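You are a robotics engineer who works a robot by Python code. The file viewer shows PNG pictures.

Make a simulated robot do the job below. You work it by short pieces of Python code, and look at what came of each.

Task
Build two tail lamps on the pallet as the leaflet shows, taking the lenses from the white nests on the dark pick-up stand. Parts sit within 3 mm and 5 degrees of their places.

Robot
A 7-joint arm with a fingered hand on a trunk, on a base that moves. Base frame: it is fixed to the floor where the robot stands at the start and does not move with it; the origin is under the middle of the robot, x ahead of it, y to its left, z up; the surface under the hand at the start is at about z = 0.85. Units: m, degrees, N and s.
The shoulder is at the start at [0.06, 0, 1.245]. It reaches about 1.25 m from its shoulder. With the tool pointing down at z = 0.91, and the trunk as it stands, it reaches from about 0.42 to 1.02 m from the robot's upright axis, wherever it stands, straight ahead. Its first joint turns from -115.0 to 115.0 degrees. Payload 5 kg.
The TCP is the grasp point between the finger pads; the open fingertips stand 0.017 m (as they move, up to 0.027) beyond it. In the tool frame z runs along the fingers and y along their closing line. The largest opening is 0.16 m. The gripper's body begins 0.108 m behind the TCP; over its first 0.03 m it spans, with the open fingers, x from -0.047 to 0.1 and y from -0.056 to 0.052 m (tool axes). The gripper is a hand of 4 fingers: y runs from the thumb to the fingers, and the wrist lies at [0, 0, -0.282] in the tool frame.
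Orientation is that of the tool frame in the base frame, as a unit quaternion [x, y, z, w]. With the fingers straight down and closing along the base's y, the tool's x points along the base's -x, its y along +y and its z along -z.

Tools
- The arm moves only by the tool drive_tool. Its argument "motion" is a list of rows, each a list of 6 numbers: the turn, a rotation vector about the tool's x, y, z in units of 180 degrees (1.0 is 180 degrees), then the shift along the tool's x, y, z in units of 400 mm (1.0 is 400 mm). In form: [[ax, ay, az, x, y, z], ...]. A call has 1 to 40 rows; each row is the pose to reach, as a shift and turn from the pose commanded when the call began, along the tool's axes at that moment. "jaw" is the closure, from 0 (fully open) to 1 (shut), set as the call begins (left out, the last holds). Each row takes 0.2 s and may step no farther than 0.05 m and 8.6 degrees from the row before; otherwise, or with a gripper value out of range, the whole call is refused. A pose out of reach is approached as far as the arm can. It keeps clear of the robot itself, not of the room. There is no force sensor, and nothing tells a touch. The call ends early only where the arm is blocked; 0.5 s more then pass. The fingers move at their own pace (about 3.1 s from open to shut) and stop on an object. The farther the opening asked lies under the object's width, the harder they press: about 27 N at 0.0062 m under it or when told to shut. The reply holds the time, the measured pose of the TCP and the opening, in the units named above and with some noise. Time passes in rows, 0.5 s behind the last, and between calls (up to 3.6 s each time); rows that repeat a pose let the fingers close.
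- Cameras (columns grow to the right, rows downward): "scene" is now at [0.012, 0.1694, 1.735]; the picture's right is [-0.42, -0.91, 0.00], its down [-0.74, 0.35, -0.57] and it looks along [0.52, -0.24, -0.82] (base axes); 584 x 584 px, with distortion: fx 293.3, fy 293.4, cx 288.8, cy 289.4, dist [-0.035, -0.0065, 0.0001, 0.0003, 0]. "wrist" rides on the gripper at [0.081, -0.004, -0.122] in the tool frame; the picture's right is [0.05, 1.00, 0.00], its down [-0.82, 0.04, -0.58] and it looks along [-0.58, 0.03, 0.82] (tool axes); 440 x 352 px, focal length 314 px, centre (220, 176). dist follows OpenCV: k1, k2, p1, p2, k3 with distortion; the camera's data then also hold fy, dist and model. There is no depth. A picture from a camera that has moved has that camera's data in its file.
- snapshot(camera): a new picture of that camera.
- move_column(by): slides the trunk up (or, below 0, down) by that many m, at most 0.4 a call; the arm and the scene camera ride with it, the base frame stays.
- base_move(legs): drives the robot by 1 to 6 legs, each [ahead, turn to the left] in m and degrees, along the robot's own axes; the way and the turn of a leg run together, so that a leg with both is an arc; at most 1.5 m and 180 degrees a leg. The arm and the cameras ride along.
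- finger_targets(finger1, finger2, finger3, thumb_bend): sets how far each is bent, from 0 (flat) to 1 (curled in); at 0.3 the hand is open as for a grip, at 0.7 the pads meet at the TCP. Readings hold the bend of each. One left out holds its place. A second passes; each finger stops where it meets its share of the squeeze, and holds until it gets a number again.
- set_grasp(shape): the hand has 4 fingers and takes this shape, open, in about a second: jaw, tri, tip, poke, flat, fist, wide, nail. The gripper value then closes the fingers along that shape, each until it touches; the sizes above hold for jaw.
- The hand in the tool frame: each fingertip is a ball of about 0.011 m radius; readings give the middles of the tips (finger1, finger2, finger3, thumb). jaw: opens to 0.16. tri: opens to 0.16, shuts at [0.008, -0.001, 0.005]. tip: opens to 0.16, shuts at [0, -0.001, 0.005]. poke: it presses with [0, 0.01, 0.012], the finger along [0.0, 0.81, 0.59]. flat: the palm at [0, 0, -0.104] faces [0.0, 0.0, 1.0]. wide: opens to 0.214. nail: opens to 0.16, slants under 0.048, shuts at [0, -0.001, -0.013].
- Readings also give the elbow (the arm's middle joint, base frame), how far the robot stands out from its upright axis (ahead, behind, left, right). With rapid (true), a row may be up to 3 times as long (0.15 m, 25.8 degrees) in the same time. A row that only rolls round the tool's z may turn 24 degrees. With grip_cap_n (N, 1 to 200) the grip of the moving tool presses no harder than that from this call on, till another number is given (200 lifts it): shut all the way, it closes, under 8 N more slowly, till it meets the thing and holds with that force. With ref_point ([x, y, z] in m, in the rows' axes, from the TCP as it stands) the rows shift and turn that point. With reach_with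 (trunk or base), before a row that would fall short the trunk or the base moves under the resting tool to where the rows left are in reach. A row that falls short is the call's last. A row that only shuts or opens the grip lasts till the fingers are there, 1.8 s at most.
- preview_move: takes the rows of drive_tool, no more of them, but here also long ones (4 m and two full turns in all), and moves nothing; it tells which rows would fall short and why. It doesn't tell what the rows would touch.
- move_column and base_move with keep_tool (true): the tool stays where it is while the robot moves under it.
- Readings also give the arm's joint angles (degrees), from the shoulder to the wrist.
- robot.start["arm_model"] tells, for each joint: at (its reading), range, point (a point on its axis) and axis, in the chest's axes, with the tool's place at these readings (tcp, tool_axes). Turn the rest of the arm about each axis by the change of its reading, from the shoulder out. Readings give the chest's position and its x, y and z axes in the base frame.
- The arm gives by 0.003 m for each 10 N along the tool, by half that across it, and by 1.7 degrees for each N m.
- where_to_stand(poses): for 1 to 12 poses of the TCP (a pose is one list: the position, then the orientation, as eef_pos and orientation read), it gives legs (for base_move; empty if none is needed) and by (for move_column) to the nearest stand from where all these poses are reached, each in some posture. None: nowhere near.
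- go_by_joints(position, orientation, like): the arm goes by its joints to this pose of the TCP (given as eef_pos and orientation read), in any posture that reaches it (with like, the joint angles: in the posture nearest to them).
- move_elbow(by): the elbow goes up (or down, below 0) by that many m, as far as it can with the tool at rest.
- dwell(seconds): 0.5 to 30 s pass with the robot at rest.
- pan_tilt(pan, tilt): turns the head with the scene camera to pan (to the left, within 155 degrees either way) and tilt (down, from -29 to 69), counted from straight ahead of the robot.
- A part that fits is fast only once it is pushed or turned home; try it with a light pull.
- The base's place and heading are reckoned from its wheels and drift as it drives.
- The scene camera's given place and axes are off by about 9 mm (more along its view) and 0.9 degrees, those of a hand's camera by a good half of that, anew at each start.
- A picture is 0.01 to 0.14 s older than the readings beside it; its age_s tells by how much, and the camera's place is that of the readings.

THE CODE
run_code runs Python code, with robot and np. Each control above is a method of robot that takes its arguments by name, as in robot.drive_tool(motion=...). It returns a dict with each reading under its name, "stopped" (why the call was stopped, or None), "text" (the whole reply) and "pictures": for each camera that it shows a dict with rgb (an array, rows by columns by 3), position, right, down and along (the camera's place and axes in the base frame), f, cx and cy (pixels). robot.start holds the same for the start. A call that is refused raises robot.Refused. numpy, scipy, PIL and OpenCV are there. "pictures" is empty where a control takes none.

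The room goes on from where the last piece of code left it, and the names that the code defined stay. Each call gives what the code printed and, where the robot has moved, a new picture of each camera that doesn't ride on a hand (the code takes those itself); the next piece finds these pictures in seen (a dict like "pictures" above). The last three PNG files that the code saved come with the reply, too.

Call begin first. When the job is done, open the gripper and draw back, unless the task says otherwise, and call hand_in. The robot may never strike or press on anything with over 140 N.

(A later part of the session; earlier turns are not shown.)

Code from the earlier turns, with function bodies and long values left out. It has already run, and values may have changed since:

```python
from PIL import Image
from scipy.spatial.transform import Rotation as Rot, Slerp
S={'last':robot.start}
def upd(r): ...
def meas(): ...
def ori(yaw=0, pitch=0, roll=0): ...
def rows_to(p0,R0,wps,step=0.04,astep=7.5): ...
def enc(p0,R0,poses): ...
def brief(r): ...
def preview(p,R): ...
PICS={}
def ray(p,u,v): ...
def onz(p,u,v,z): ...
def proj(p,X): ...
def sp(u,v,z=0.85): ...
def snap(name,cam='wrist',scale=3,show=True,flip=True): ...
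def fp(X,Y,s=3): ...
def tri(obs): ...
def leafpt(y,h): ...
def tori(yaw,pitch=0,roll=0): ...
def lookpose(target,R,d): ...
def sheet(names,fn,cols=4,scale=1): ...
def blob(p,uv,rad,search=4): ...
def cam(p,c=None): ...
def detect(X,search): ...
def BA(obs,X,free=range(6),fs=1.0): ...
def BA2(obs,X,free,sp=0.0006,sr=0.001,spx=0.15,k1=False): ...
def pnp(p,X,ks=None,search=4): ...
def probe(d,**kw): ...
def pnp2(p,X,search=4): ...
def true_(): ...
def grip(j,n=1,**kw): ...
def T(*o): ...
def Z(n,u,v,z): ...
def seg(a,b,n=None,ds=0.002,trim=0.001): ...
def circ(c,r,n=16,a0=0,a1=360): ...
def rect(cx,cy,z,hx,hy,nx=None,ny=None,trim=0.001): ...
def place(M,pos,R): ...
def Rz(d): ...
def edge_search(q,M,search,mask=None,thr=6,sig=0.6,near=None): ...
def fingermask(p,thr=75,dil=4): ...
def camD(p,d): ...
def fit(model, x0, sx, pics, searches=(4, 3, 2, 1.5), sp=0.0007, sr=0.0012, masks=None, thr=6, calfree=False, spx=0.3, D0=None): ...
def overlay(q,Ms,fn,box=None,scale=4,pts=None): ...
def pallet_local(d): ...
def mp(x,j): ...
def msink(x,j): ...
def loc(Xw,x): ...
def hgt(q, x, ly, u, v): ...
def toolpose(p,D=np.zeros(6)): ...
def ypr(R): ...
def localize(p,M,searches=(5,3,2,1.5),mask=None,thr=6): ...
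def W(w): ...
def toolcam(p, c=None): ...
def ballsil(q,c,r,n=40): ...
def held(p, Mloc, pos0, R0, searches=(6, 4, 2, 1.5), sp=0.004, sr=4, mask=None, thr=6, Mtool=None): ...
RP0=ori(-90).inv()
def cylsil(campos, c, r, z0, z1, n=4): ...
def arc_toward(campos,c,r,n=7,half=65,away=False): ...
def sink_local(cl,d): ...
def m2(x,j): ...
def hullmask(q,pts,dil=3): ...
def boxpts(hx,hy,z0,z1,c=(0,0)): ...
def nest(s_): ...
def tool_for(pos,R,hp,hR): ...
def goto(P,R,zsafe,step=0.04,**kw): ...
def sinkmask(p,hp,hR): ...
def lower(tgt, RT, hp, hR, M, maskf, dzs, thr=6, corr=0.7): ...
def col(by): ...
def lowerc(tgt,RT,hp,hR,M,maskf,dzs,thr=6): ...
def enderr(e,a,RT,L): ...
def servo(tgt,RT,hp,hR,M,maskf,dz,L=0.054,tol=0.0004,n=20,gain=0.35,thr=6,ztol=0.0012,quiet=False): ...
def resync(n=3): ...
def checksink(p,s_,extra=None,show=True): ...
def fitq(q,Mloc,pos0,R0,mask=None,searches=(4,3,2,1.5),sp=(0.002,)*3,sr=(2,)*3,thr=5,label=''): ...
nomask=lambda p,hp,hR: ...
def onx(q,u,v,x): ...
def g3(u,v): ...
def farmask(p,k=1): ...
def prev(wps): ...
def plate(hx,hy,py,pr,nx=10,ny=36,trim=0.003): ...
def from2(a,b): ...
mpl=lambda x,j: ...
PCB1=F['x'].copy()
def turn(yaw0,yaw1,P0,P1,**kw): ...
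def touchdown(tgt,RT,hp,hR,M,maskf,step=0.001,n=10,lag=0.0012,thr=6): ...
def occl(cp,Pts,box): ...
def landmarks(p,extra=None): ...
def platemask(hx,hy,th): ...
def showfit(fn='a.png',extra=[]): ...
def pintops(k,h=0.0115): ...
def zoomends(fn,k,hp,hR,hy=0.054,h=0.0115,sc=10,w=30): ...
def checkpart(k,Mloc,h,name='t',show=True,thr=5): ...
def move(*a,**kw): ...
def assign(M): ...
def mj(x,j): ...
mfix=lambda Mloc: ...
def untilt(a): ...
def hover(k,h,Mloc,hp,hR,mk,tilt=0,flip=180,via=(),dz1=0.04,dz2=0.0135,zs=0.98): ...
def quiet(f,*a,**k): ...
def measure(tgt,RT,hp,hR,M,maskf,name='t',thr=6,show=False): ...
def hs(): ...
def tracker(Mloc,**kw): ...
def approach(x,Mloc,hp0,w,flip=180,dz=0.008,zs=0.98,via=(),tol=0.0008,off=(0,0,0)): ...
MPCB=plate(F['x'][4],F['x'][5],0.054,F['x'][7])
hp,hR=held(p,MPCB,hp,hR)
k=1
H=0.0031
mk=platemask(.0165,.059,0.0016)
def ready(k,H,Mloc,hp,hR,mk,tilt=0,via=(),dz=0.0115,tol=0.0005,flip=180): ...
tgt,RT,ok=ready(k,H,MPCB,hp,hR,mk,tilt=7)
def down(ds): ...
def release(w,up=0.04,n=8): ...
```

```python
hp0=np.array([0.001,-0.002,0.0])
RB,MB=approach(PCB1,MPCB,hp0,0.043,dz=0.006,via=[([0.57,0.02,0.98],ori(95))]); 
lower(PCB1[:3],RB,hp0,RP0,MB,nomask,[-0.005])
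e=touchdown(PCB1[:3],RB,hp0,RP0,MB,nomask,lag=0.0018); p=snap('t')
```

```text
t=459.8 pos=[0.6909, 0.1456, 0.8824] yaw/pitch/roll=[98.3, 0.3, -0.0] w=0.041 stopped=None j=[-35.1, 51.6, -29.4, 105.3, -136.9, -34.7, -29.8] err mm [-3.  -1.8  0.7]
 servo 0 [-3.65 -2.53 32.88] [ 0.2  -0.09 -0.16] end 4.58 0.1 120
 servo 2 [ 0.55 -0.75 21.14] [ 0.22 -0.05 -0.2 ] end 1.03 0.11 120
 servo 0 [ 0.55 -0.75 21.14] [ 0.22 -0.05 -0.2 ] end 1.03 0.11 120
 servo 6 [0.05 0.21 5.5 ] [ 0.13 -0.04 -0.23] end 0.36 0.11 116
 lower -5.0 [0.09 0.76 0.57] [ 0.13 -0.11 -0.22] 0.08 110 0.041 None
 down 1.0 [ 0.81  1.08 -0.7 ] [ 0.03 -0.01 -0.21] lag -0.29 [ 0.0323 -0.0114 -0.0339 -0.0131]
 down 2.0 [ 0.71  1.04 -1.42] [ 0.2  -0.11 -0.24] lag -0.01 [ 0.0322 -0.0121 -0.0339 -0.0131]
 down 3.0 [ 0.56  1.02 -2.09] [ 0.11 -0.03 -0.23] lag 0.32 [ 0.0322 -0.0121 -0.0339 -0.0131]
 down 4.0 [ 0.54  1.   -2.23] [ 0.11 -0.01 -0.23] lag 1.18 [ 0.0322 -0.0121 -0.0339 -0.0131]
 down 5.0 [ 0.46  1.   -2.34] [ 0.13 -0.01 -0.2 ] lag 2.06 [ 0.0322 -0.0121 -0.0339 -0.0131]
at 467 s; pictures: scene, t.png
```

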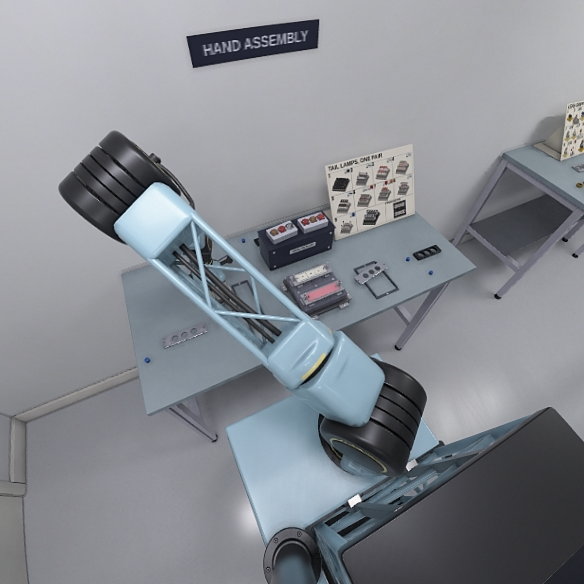

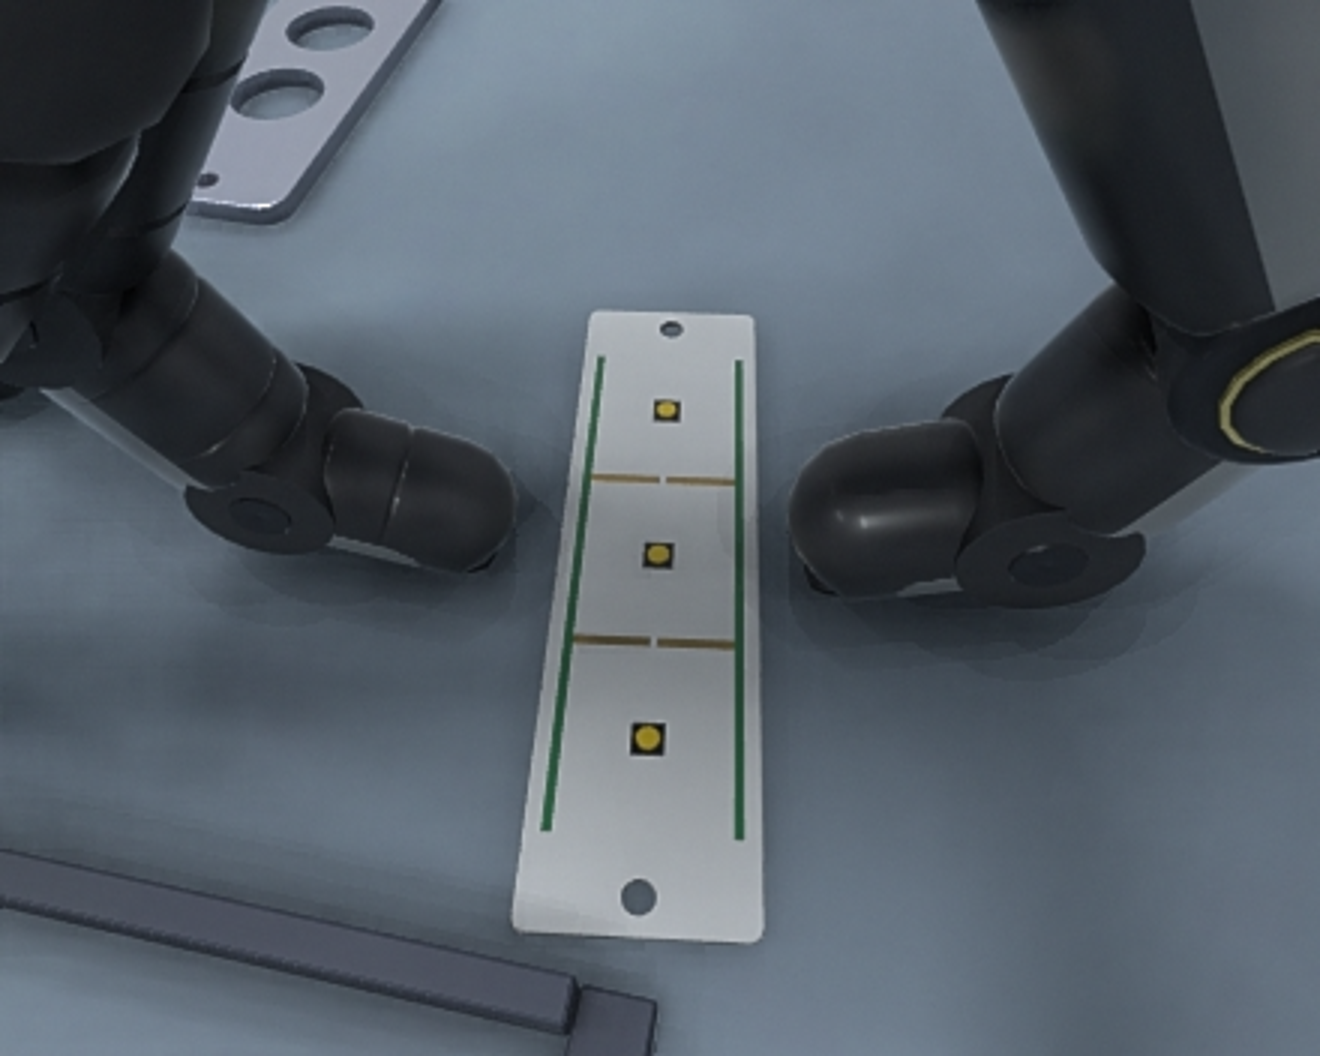

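```python
r=grip(1.0,10,grip_cap_n=5); print(r['width'],r['fingertips'])
p=snap('h3',show=False); hp,hR=held(p,MPCB,[0.002,-0.002,-0.002],RP0)
move(S['cmd'][0]+[0,0,0.024],step=0.008); print(S['last']['fingertips'])
p=snap('h4'); hp,hR=held(p,MPCB,hp,hR)
```

```text
0.0246 [[0.03, 0.1157, -0.0075], [-0.0001, 0.0216, -0.0119], [-0.03, 0.1148, -0.0072], [0.0, -0.027, -0.0144]]
held pos [ 2.18 -1.66 -2.52] rot [-0.55  0.17 -0.03] sd [0.06 0.03 0.15] [0.48 0.11 0.03] rms 0.103 97 / 120
t=470.7 pos=[0.6947, 0.1495, 0.8696] yaw/pitch/roll=[98.2, 0.3, -0.2] w=0.024 stopped=None j=[-34.9, 53.2, -29.0, 104.3, -135.9, -34.3, -30.2] err mm [ 0.3 -1.6 -0. ]
[[0.0303, 0.1076, 0.0], [-0.0001, 0.0216, -0.0119], [-0.0306, 0.1097, -0.0035], [0.0001, -0.0257, -0.0129]]
held pos [ 2.41 -1.53 -2.23] rot [-1.48  0.01 -0.06] sd [0.06 0.03 0.16] [0.49 0.12 0.03] rms 0.091 88 / 120
at 471 s; pictures: scene, h4.png
```

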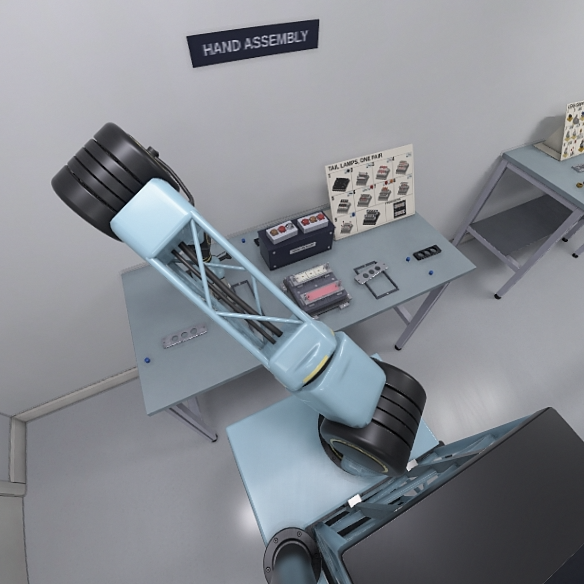

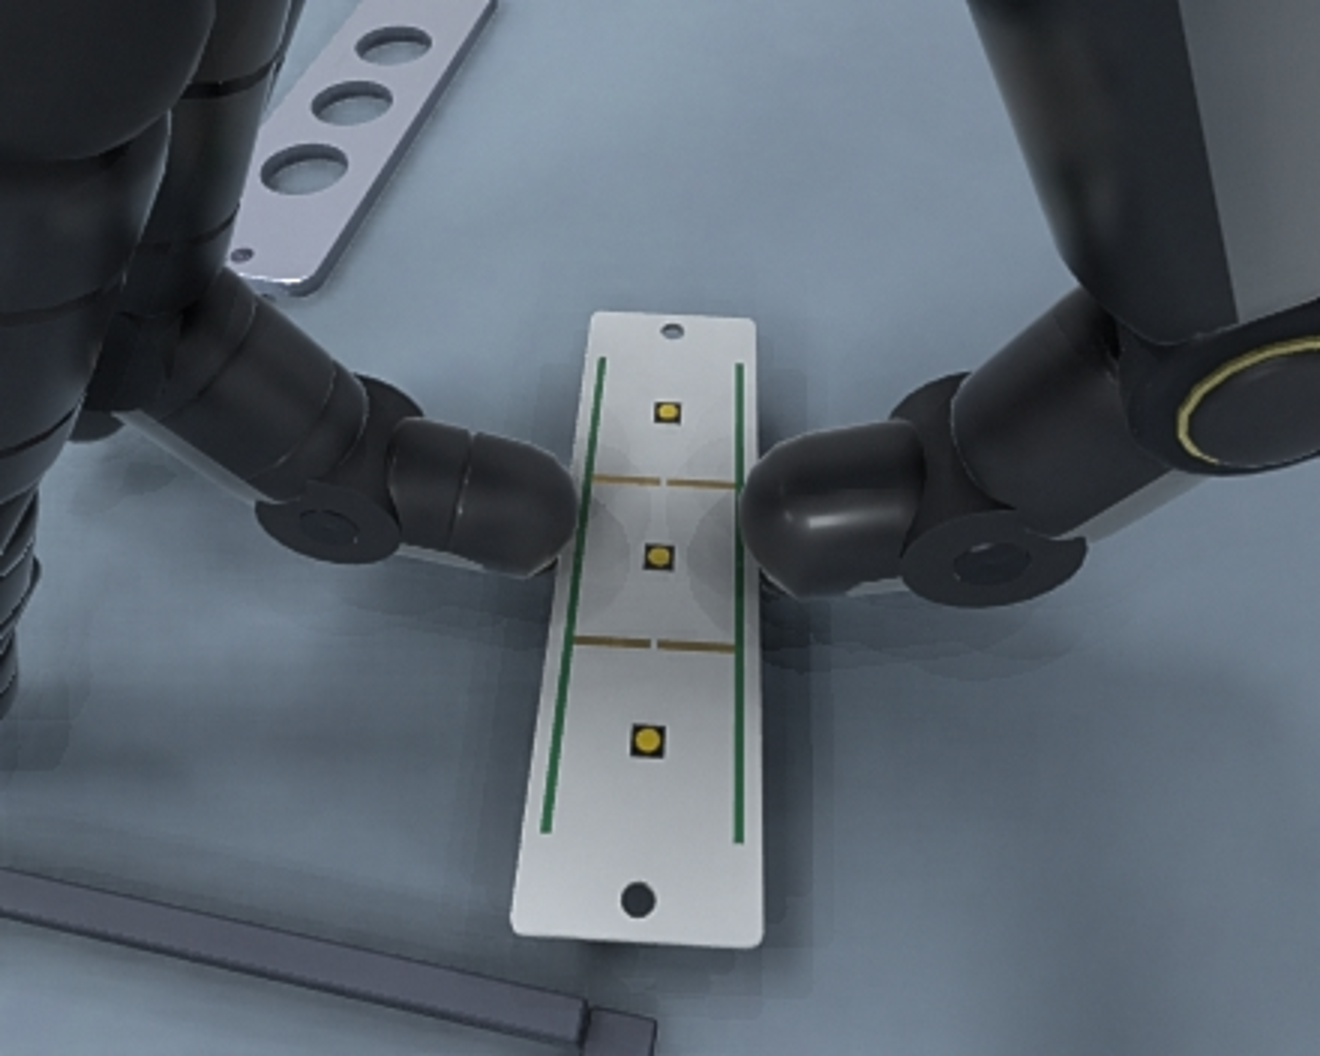

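```python
k=-1
tgt,RT,ok=ready(k,H,MPCB,hp,hR,mk,via=[([0.55,0.03,0.98],ori(92))])
if ok:
    down([-0.003,-0.002,-0.002]); zoomends('b.png',k,*S['held'],h=0.011)
```

```text
t=477.3 pos=[0.4948, -0.1897, 0.9493] yaw/pitch/roll=[89.2, 0.2, -1.8] w=0.024 stopped=None j=[-2.2, 33.7, -30.0, 132.4, -132.2, -23.2, -67.6] err mm [-1.4 -2.4 -3. ]
held pos [ 2.45 -1.55 -2.2 ] rot [-1.29 -0.07 -0.01] sd [0.06 0.03 0.15] [0.51 0.11 0.03] rms 0.154 97 / 120
 servo 0 [-1.81 -2.65 37.49] [ 0.27 -0.34 -0.41] end 3.44 0.08 98
 servo 1 [ 0.63 -0.68 35.46] [ 0.22 -0.34  0.04] end 0.96 0.06 79
 lower -12.0 [-0.69 -0.16 24.45] [ 0.31 -4.12  0.04] 0.12 104 0.023 None
 lower -10.5 [ 0.61 -1.04 13.46] [ 0.28 -4.24  0.07] 0.17 165 0.0232 None
 servo 0 [ 0.62 -1.04 13.47] [ 0.29 -4.22  0.07] end 1.24 0.16 171
 servo 1 [-0.11 -0.33 12.16] [ 0.36 -4.22  0.05] end 0.37 0.17 170
True held [ 2.3  -0.76 -1.8 ] [ 2.5  -0.11  0.05]
 col -3.0 [-0.01 -1.07  9.37] [ 0.08 -3.28  0.03] 0.18 191 0.0234 None
    held [ 2.37 -1.36 -2.27] [1.48 0.18 0.07]
 col -2.0 [ 0.15 -0.8   7.22] [-0.01 -3.13 -0.01] 0.18 166 0.0234 None
    held [ 2.38 -1.36 -2.25] [1.42 0.15 0.07]
 col -2.0 [ 0.09 -0.69  5.12] [ 0.14 -2.83 -0.01] 0.17 160 0.0234 None
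    held [ 2.34 -1.38 -2.08] [1.23 0.04 0.06]
at 482 s; pictures: scene, b.png
```

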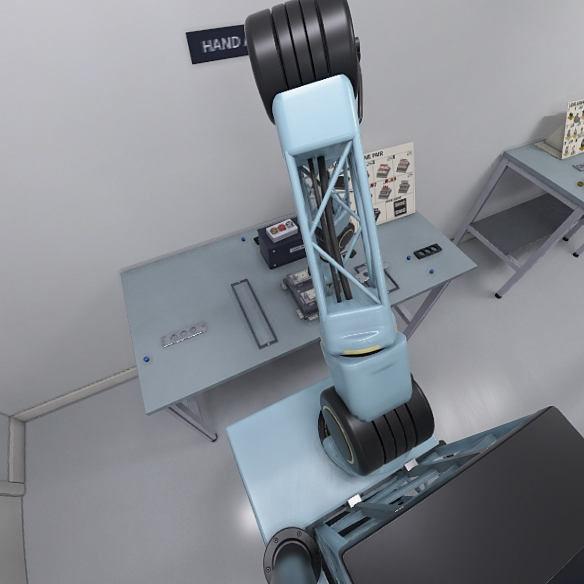

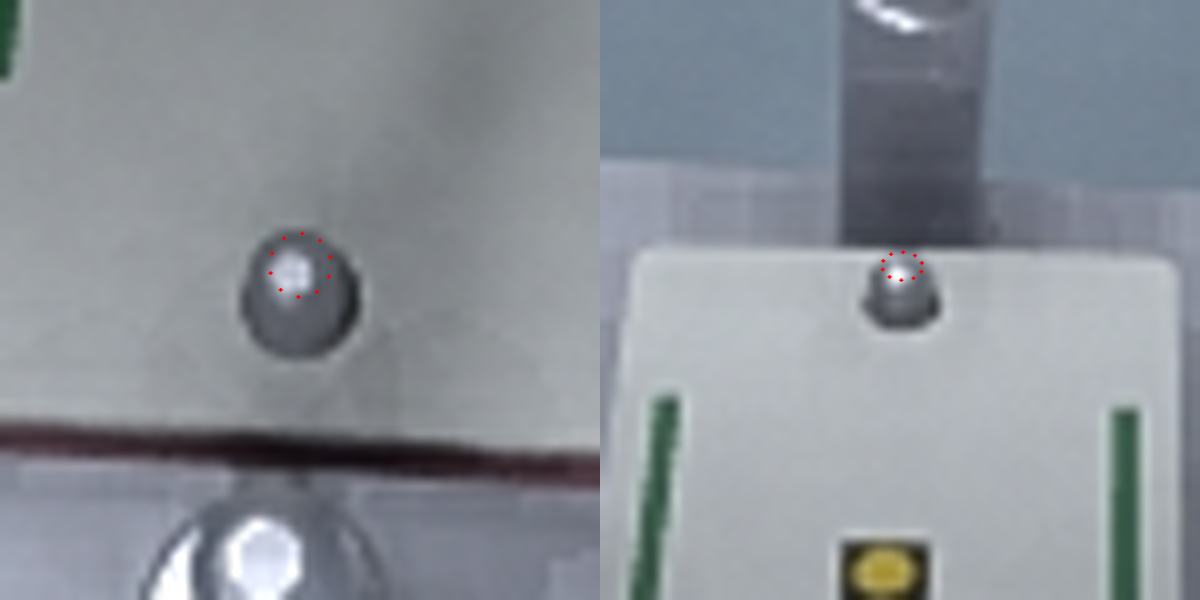

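```python
down([-0.002,-0.0015])
release(0.042); S['stack'][-1]=0.0031; S['stackw'][-1]=0.0165
checkpart(-1,MPCB,H,'t2')
x0=from2(Z('sv1',646,532,.858),Z('sv1',927,550,.858)); print(x0)
C=np.array(x0[:3])
move([0.50,-0.35,1.0],ori(70)); upd(robot.set_grasp(shape='jaw')); grip(0)
for i,(y,pi,d) in enumerate([(20,10,0.24),(88,-20,0.22),(88,5,0.22)]):
    R=ori(y,pi); P=lookpose(C,R,d); move(P+[0,0,0.03],R,verbose=False); move(P,R,hold=2); snap(f'ha{i}',show=i<2)
```

```text
col -2.0 [ 0.19 -0.92  3.03] [ 0.1  -3.13 -0.09] 0.18 164 0.0234 None
    held [ 2.27 -1.33 -2.15] [1.5  0.14 0.1 ]
 col -1.5 [ 0.32 -0.35  2.35] [ 0.06 -1.13 -0.13] 0.2 158 0.0242 None
    held [ 2.23 -1.69 -2.22] [-0.42  0.02  0.12]
0.0409
t=488.5 pos=[0.5, -0.1865, 0.9634] yaw/pitch/roll=[89.5, 0.3, -1.6] w=0.0409 stopped=None j=[-4.8, 32.2, -32.5, 132.1, -135.0, -25.2, -64.9] err mm [ 1.9 -1.9 -3.4]
lamp -1 dpos [ 0.34 -0.55 -0.24] drot [0.62 0.06 0.02] rms 0.166 116 / 120
[np.float64(0.5148999999999999), np.float64(-0.70275), np.float64(0.858), np.float64(-1.4810014007178756)]
t=490.0 pos=[0.4987, -0.3547, 0.9956] yaw/pitch/roll=[70.0, 0.6, 0.3] w=0.0409 stopped=None j=[5.6, 38.4, -41.9, 118.4, -138.4, -39.5, -55.4] err mm [-1.3 -4.7 -4.4]
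t=495.2 pos=[0.4491, -0.7335, 0.9184] yaw/pitch/roll=[20.0, 10.4, 0.4] w=0.1594 stopped=None j=[43.0, 66.9, -42.5, 72.0, -122.6, -63.1, -27.1] err mm [-1.6 -4.  -2.3]
t=498.4 pos=[0.5154, -0.7281, 0.9209] yaw/pitch/roll=[87.9, -19.4, -0.0] w=0.1594 stopped=None j=[30.1, 63.1, -40.4, 81.5, -138.2, -33.6, -78.2] err mm [-1.2 -1.7 -6.9]
t=500.7 pos=[0.5141, -0.7558, 0.9054] yaw/pitch/roll=[88.1, 5.3, -0.2] w=0.1594 stopped=None j=[45.7, 73.7, -36.2, 50.9, -139.5, -69.9, -75.0] err mm [-1.6 -2.2 -5.9]
at 501 s; pictures: scene, t2.png, ha0.png, ha1.png
```

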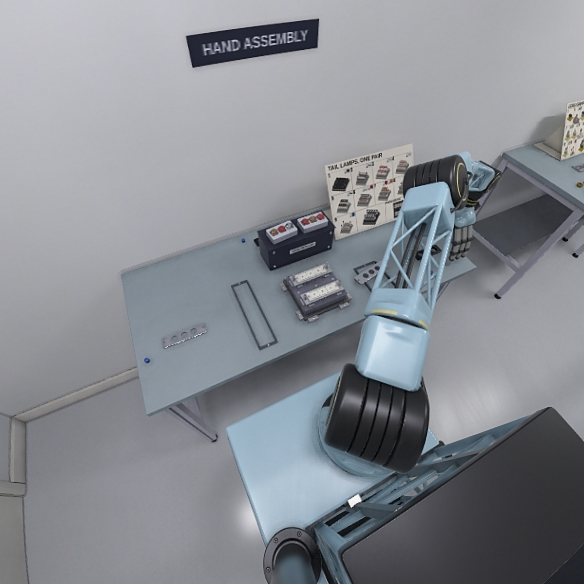

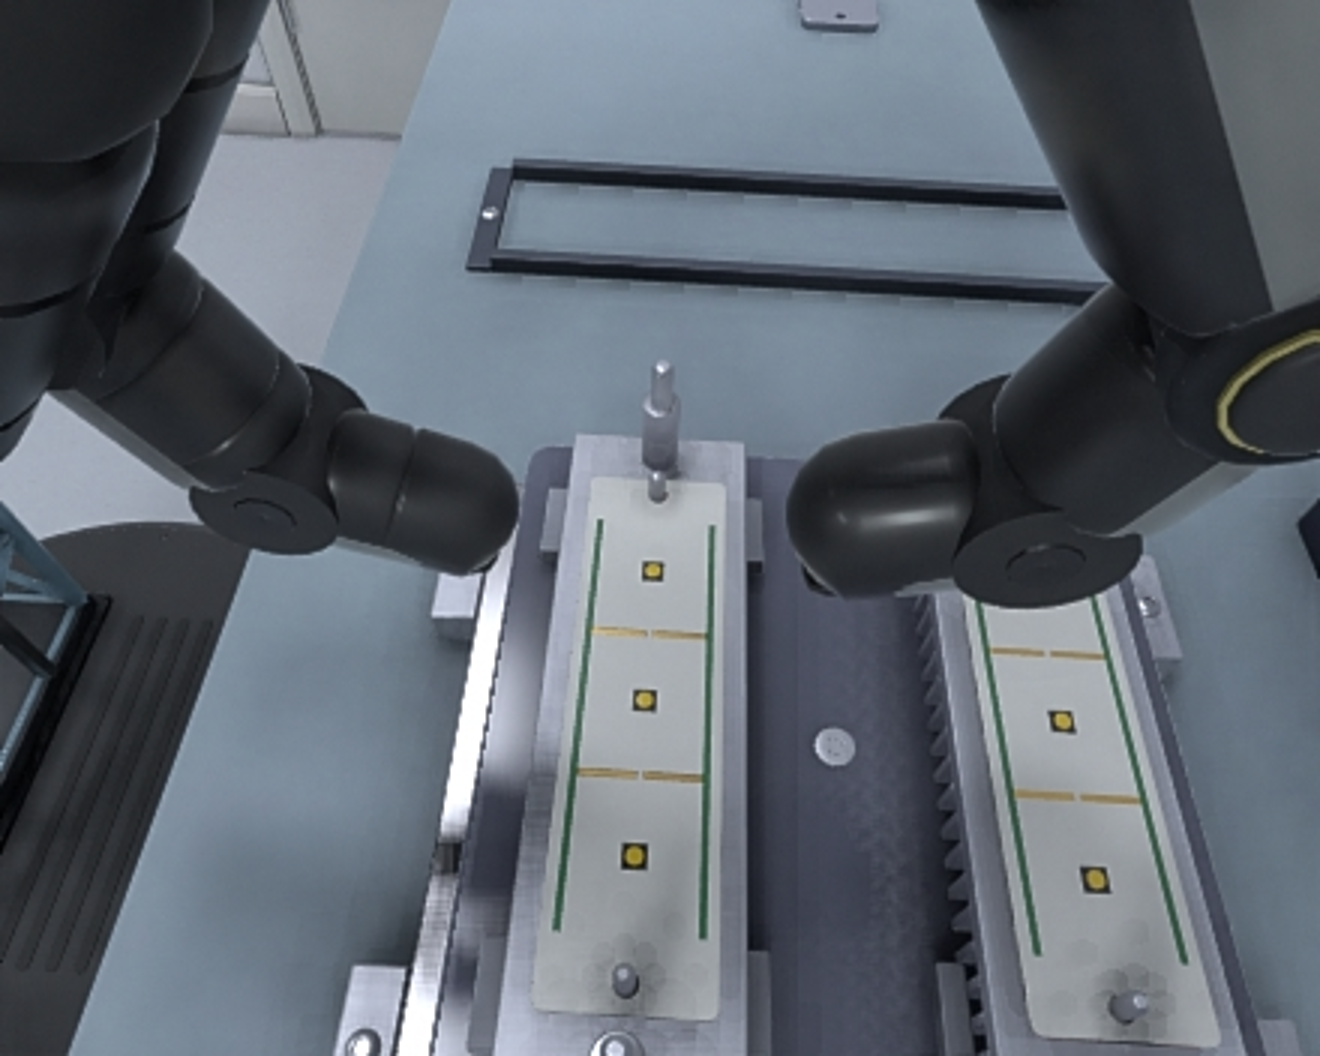

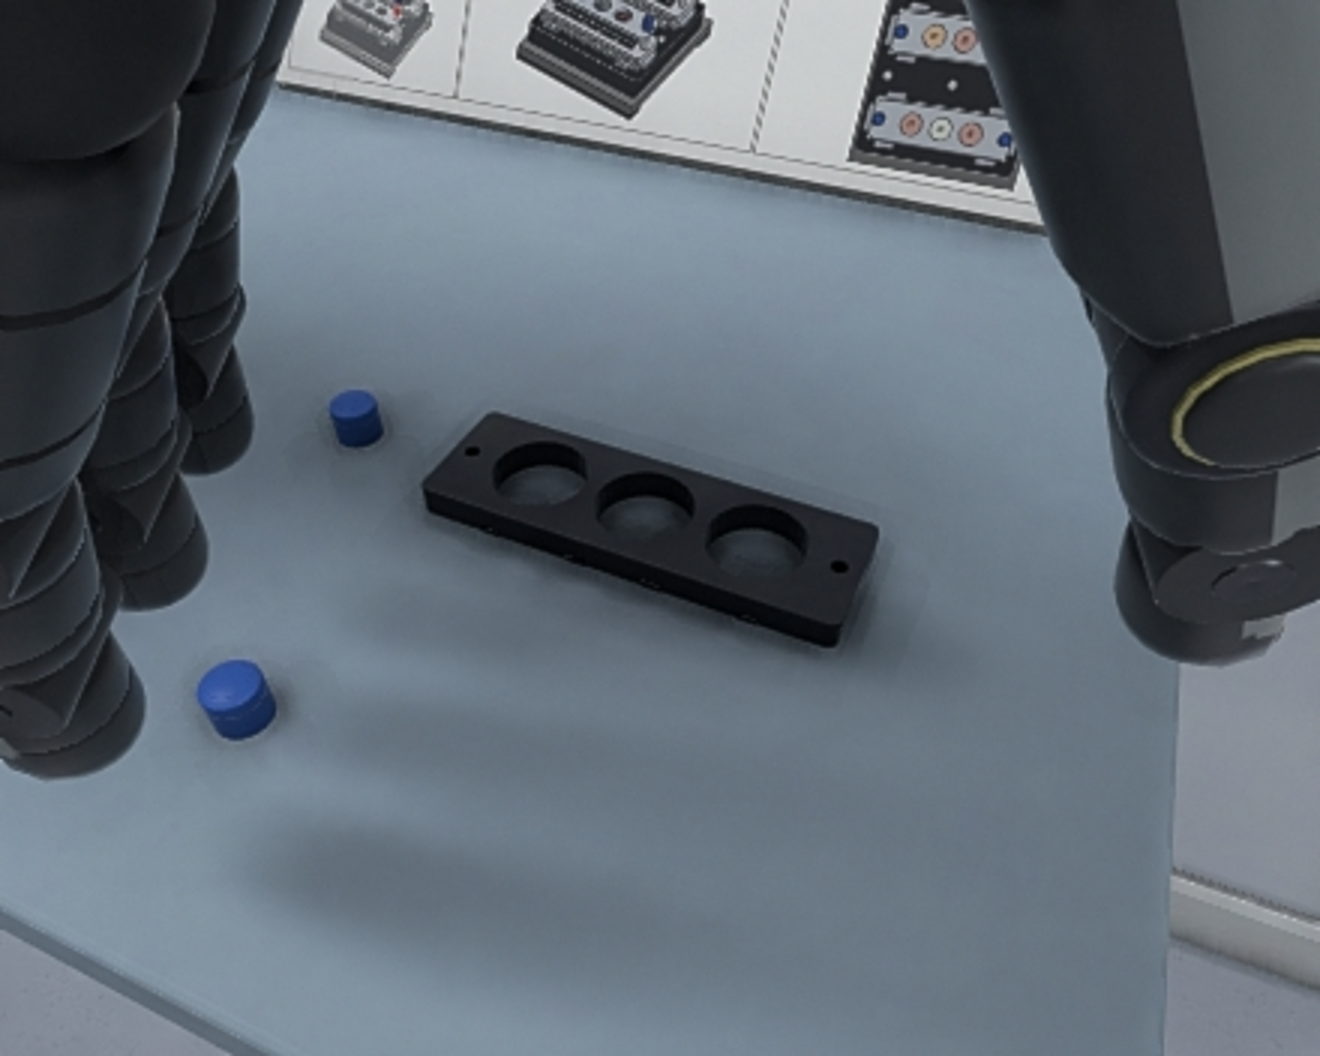

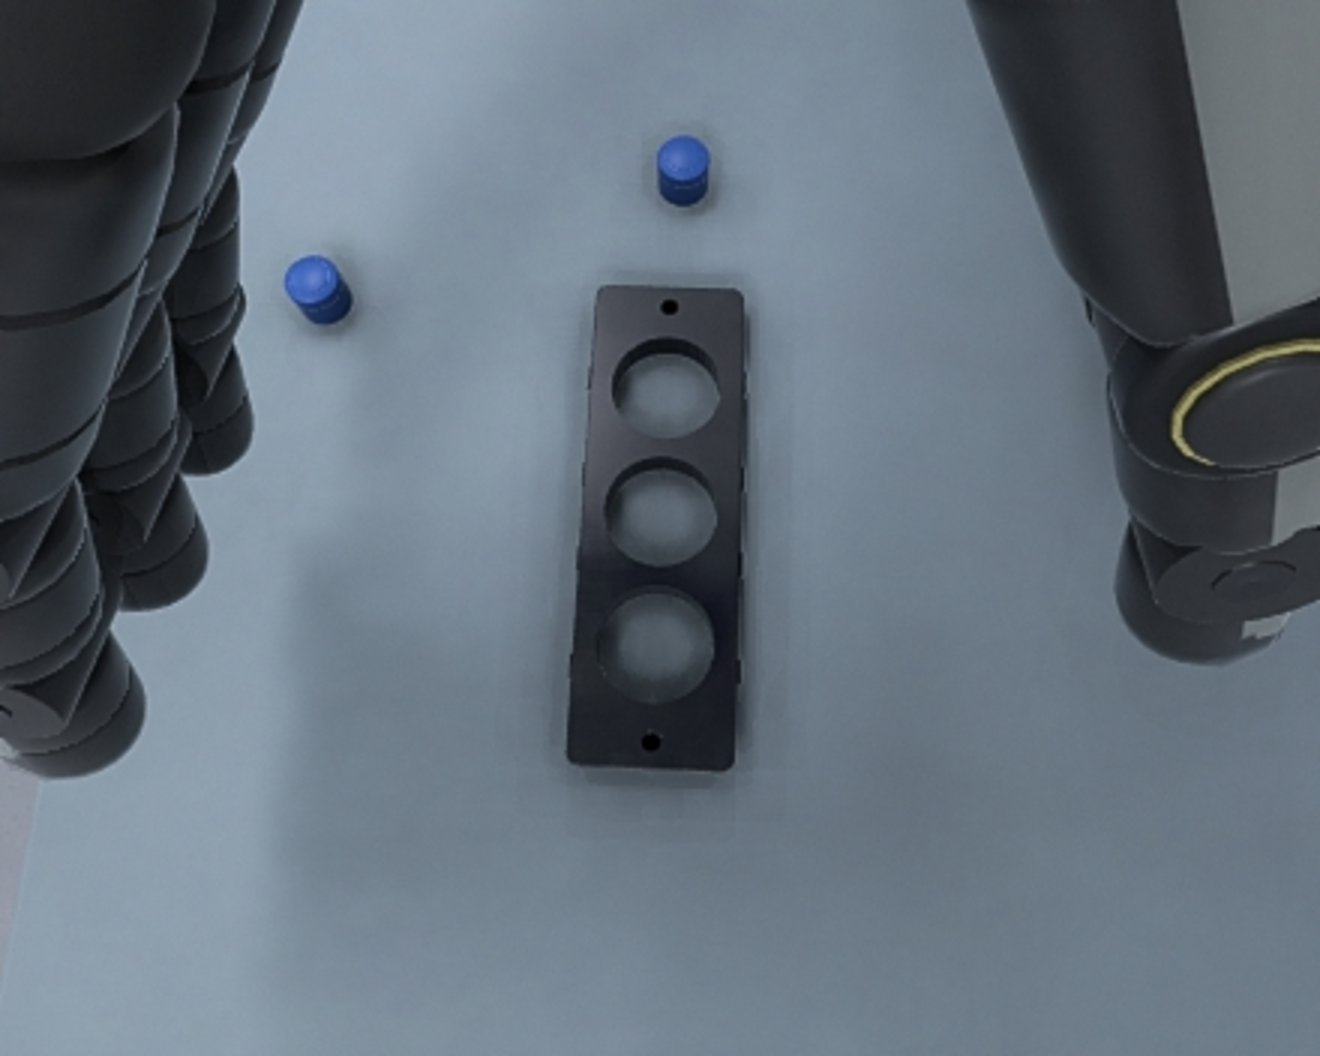

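```python
S['cmd']=(S['cmd'][0]+[-0.0014,-0.0022,-0.0055],S['cmd'][1])
_move2=move
def move(*a,**kw):
    p0=S['cmd'][0]; r=_move2(*a,**kw)
    if np.linalg.norm(S['cmd'][0]-p0)>0.05:   # a long free move: keep my record of the commanded pose near the truth
        m,Rm=meas(); c,Rc=S['cmd']; S['cmd']=(c+0.5*(m-c),Rot.from_rotvec(0.5*(Rm*Rc.inv()).as_rotvec())*Rc)
    return r
def holder_local(hx,hy,pr,lr,ls=0.032): return np.vstack([plate(hx,hy,0.054,pr,10,36,0.004)]+[circ((0,i*ls,0),lr,24) for i in(-1,0,1)])
def gam(p,g=0.55):
    q=dict(p); q['rgb']=(255*(p['rgb']/255.)**g).astype(np.uint8); return q
def fingermask2(p):
    # fingers only: dark parts, cut off from a dark part in the middle by the known tips
    m=fingermask(p); return m
pp=[gam(PICS[n]) for n in('ha0','ha1','ha2','sv1')]
F=fit(lambda x,j:place(holder_local(*x[4:]),x[:3],Rz(x[3])),[*x0,.018,.059,.0021,.0135,.032],[.003,.003,.003,2,.002,.002,.001,.002,.001],pp,masks=[fingermask(PICS[n]) for n in('ha0','ha1','ha2','sv1')],searches=(4,3,2,1.5),thr=4)
print(np.round(F['x'],4),F['rms'],F['n']); HA=F['x'].copy(); qs=[camD(p,F['D'][j]) for j,p in enumerate(pp)]
a=overlay(qs[0],place(holder_local(*HA[4:]),HA[:3],Rz(HA[3])),None,box=(130,125,305,225),scale=8)
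Image.fromarray(a).save('a.png')
print('thick',hgt(qs[0],HA,[-.0165,-.058,0],832,645),hgt(qs[0],HA,[-.0165,.058,0],431,511))
Image.fromarray(pp[2]['rgb'][::-1,::-1][40:270,140:300]).resize((800,1150),Image.BICUBIC).save('b.png')
```

```text
[ 0.5145 -0.7026  0.8597 -1.6989  0.0189  0.0597  0.0018  0.0136  0.0319] 0.12505373469660125 745
thick (np.float64(-9.7), np.float64(0.6)) (np.float64(-10.1), np.float64(0.9))
at 501 s; pictures: a.png, b.png
```

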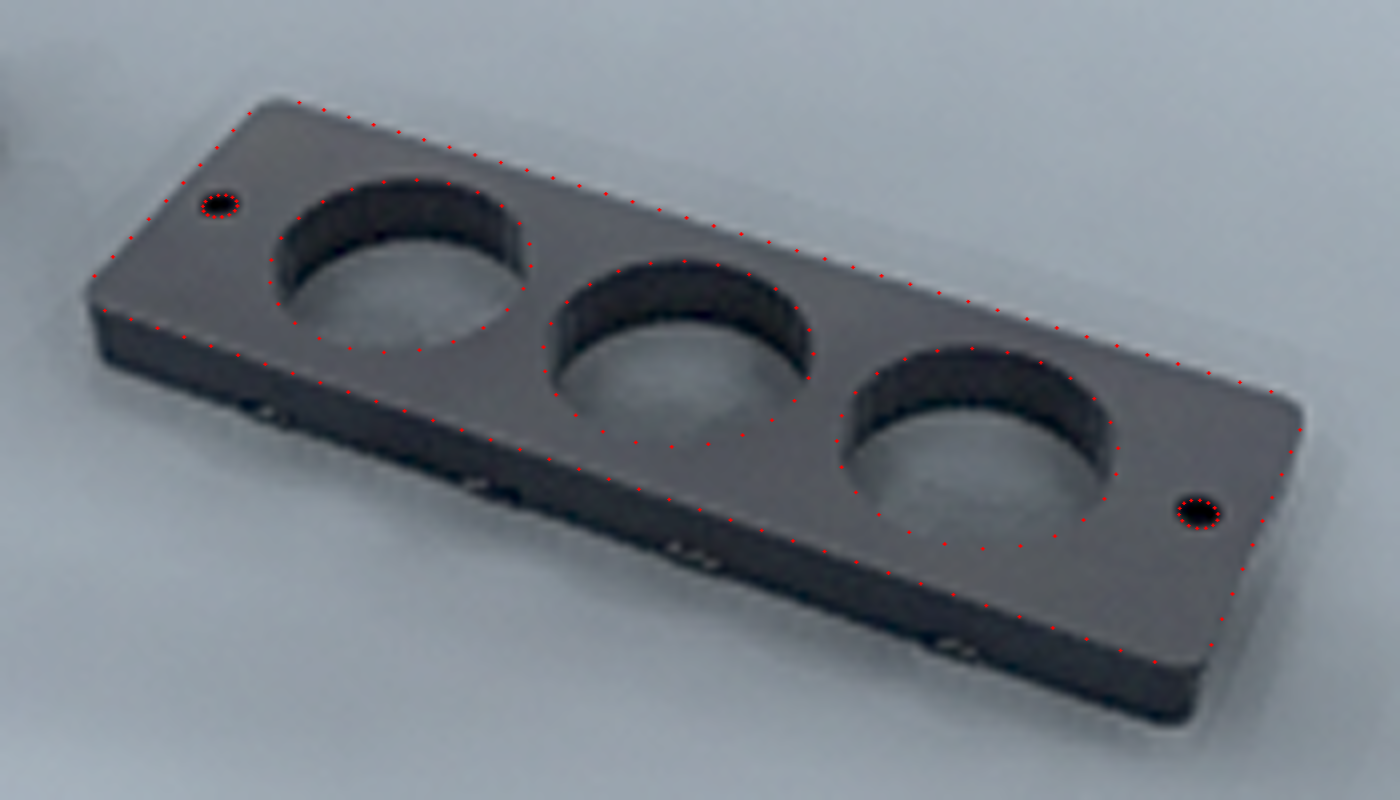

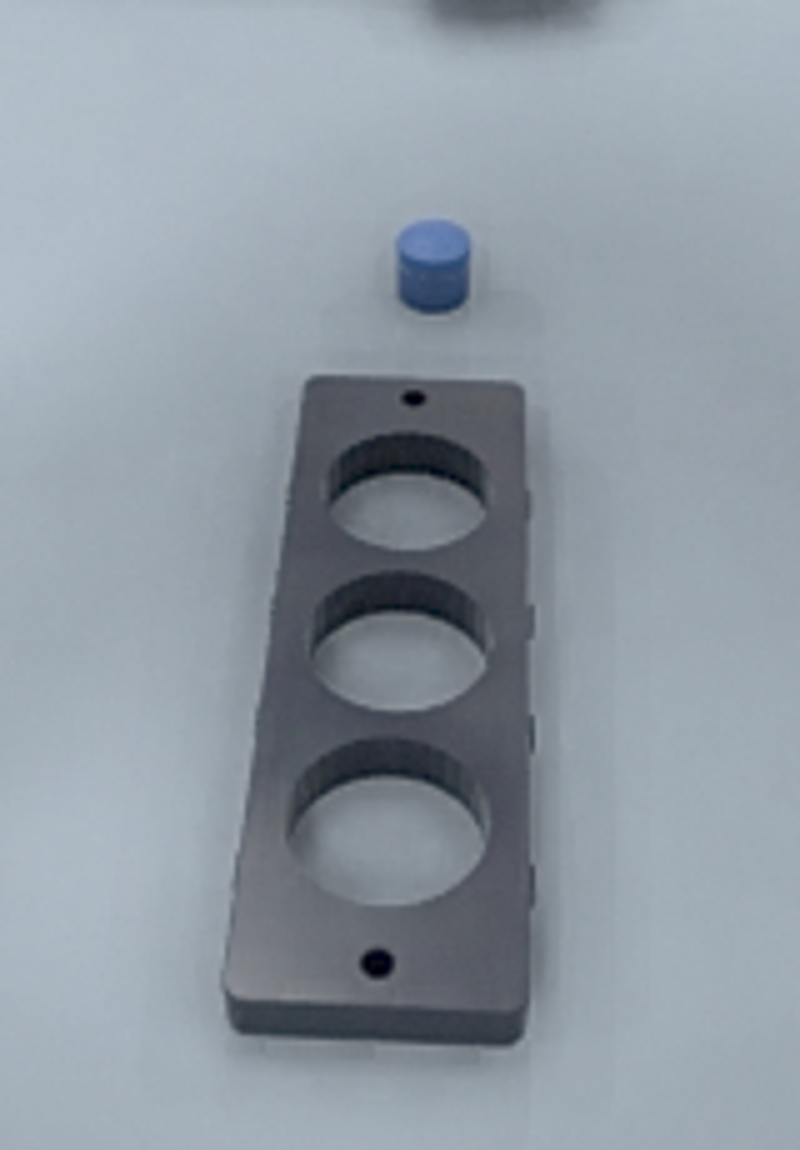

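```python
_fm=fingermask
def gmask(p):
    q=toolcam(p); ft=np.array(p['reading']['fingertips']); m=np.zeros((352,440),bool)
    for i,c in enumerate(ft):
        sg=-1 if i==3 else 1; r=0.0145 if i==3 else 0.0125
        pts=[ballsil(q,c,r,16)[:,:3],ballsil(q,c+[0,sg*0.022,-0.016],r+0.003,16)[:,:3],ballsil(q,c+[0,sg*0.045,-0.058],r+0.008,16)[:,:3]]
        m|=hullmask(q,np.vstack(pts[:2]),1)|hullmask(q,np.vstack(pts[1:]),1)
    m[200:,:125]=True; m[200:,335:]=True
    return m
S['dark']=False
def fingermask(p,**k): return gmask(p) if S['dark'] and 'reading' in p else _fm(p,**k)
F=fit(lambda x,j:place(holder_local(*x[4:]),x[:3],Rz(x[3])),HA,[.003,.003,.003,2,.002,.002,.001,.002,1e-6],[PICS[n] for n in('ha0','ha1','ha2','sv1')],searches=(2,1.5),thr=4)
print(np.round(F['x'],4),F['rms'],F['n']); HA=F['x'].copy()
MH=holder_local(HA[4],HA[5],HA[6],HA[7])
S['dark']=True
hp0=np.array([0,-0.001,0.008])
RB,MB=approach(HA,MH,hp0,0.056,dz=0.008,zs=0.92); showfit()
m=gmask(S['p']); im=S['p']['rgb'].copy(); im[m,0]=150; Image.fromarray(im[::-1,::-1]).resize((880,704)).save('b.png')
```

```text
[ 0.5145 -0.7026  0.8597 -1.6871  0.0189  0.0597  0.002   0.0136  0.0319] 0.12275133425631786 732
t=502.2 pos=[0.5146, -0.702, 0.899] yaw/pitch/roll=[88.1, 0.4, -0.2] w=0.0937 stopped=None j=[38.3, 66.9, -36.3, 69.2, -138.8, -56.7, -78.3] err mm [1.1 0.6 1.3]
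 servo 0 [ 0.17 -0.25 31.55] [ 0.41 -0.19 -0.18] end 0.43 0.16 170
 servo 3 [-0.27  0.3  18.95] [ 0.34 -0.22  0.27] end 0.6 0.15 167
 servo 0 [-0.17  0.08 19.95] [-0.11 -0.02  0.32] end 0.48 0.13 171
 servo 3 [ 0.06 -0.44  8.95] [ 0.01  0.06 -0.21] end 0.51 0.16 167
at 507 s; pictures: scene, a.png, b.png
```

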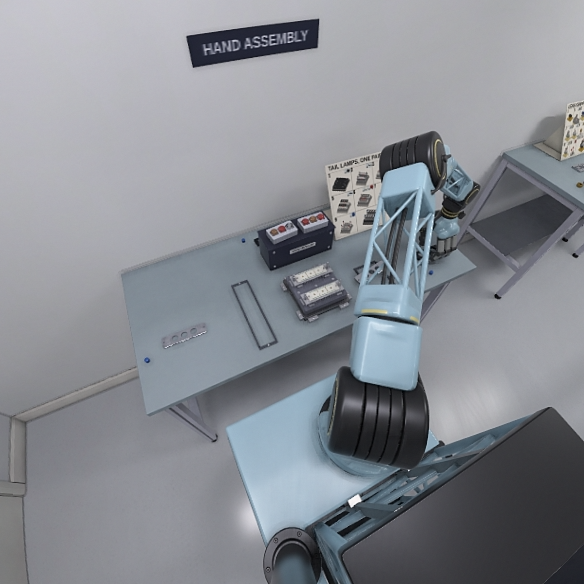

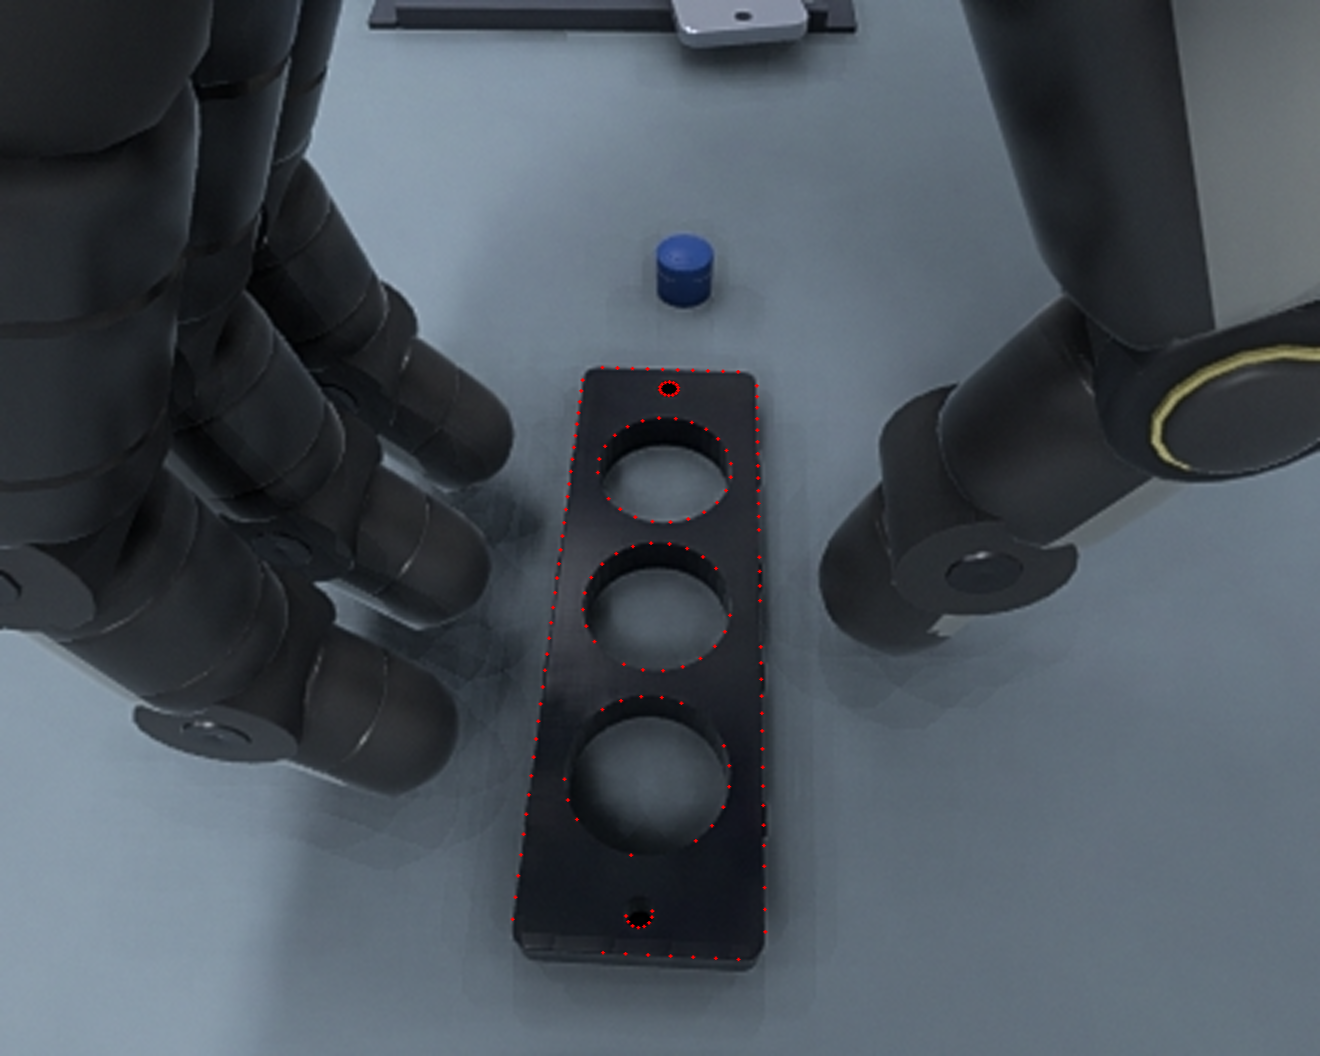

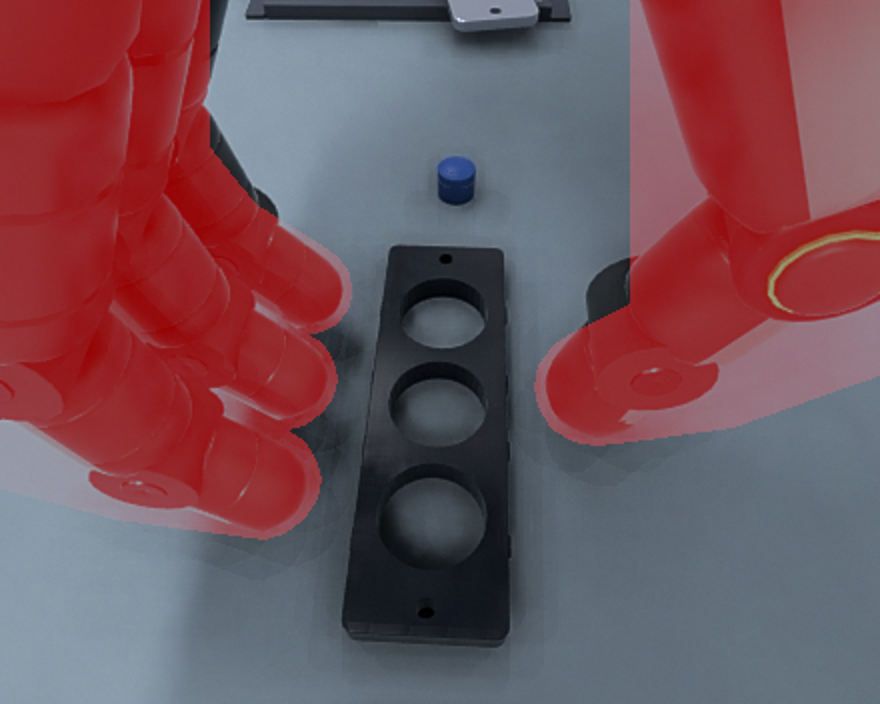

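```python
lower(HA[:3],RB,hp0,RP0,MB,nomask,[-0.005],thr=4)
e=touchdown(HA[:3],RB,hp0,RP0,MB,nomask,lag=0.0015,thr=4)
r=grip(1.0,10,grip_cap_n=8); print(r['width'],r['fingertips'])
p=snap('h3',show=False); hp,hR=held(p,MH,hp0,RP0,thr=4)
move(S['cmd'][0]+[0,0,0.012],step=0.006)
p=snap('h4',show=False); hp,hR=held(p,MH,hp,hR,thr=4)
upd(robot.dwell(seconds=5)); p=snap('h4'); hp,hR=held(p,MH,hp,hR,thr=4)
```

```text
lower -5.0 [ 1.05 -0.49  3.06] [ 0.05 -0.03 -0.24] 0.15 176 0.0565 None
 down 1.0 [ 1.18 -0.65  1.5 ] [ 0.06  0.   -0.22] lag -0.56 [ 0.0387  0.0062 -0.0413  0.0046]
 down 2.0 [ 0.5  -0.67  1.38] [-0.    0.04 -0.22] lag 0.32 [ 0.0387  0.0062 -0.0413  0.0054]
 down 3.0 [ 0.71 -1.09  1.16] [ 0.05  0.14 -0.24] lag 1.1 [ 0.0377  0.0063 -0.0408  0.0043]
 down 4.0 [ 0.68 -1.18  1.12] [ 0.03  0.19 -0.24] lag 2.06 [ 0.0377  0.0063 -0.0408  0.0043]
0.0349 [[0.0298, 0.0252, 0.0058], [0.0, 0.0258, 0.0061], [-0.0293, 0.0258, 0.0058], [-0.0001, -0.0301, 0.0039]]
held pos [-1.65 -1.97  8.79] rot [-0.09 -0.06 -0.65] sd [0.08 0.03 0.16] [0.33 0.11 0.04] rms 0.166 150 / 192
t=514.1 pos=[0.5169, -0.7038, 0.8776] yaw/pitch/roll=[88.1, -0.0, 0.0] w=0.0349 stopped=None j=[38.2, 68.7, -36.3, 68.6, -138.0, -55.5, -78.3] err mm [ 1.6 -1.8 -1.4]
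held pos [-1.54 -2.05  8.77] rot [-0.74 -0.04 -0.68] sd [0.09 0.03 0.17] [0.35 0.12 0.04] rms 0.182 143 / 192
held pos [-1.54 -2.07  8.78] rot [-0.74 -0.04 -0.69] sd [0.09 0.03 0.17] [0.35 0.12 0.04] rms 0.184 147 / 192
at 519 s; pictures: scene, h4.png
```

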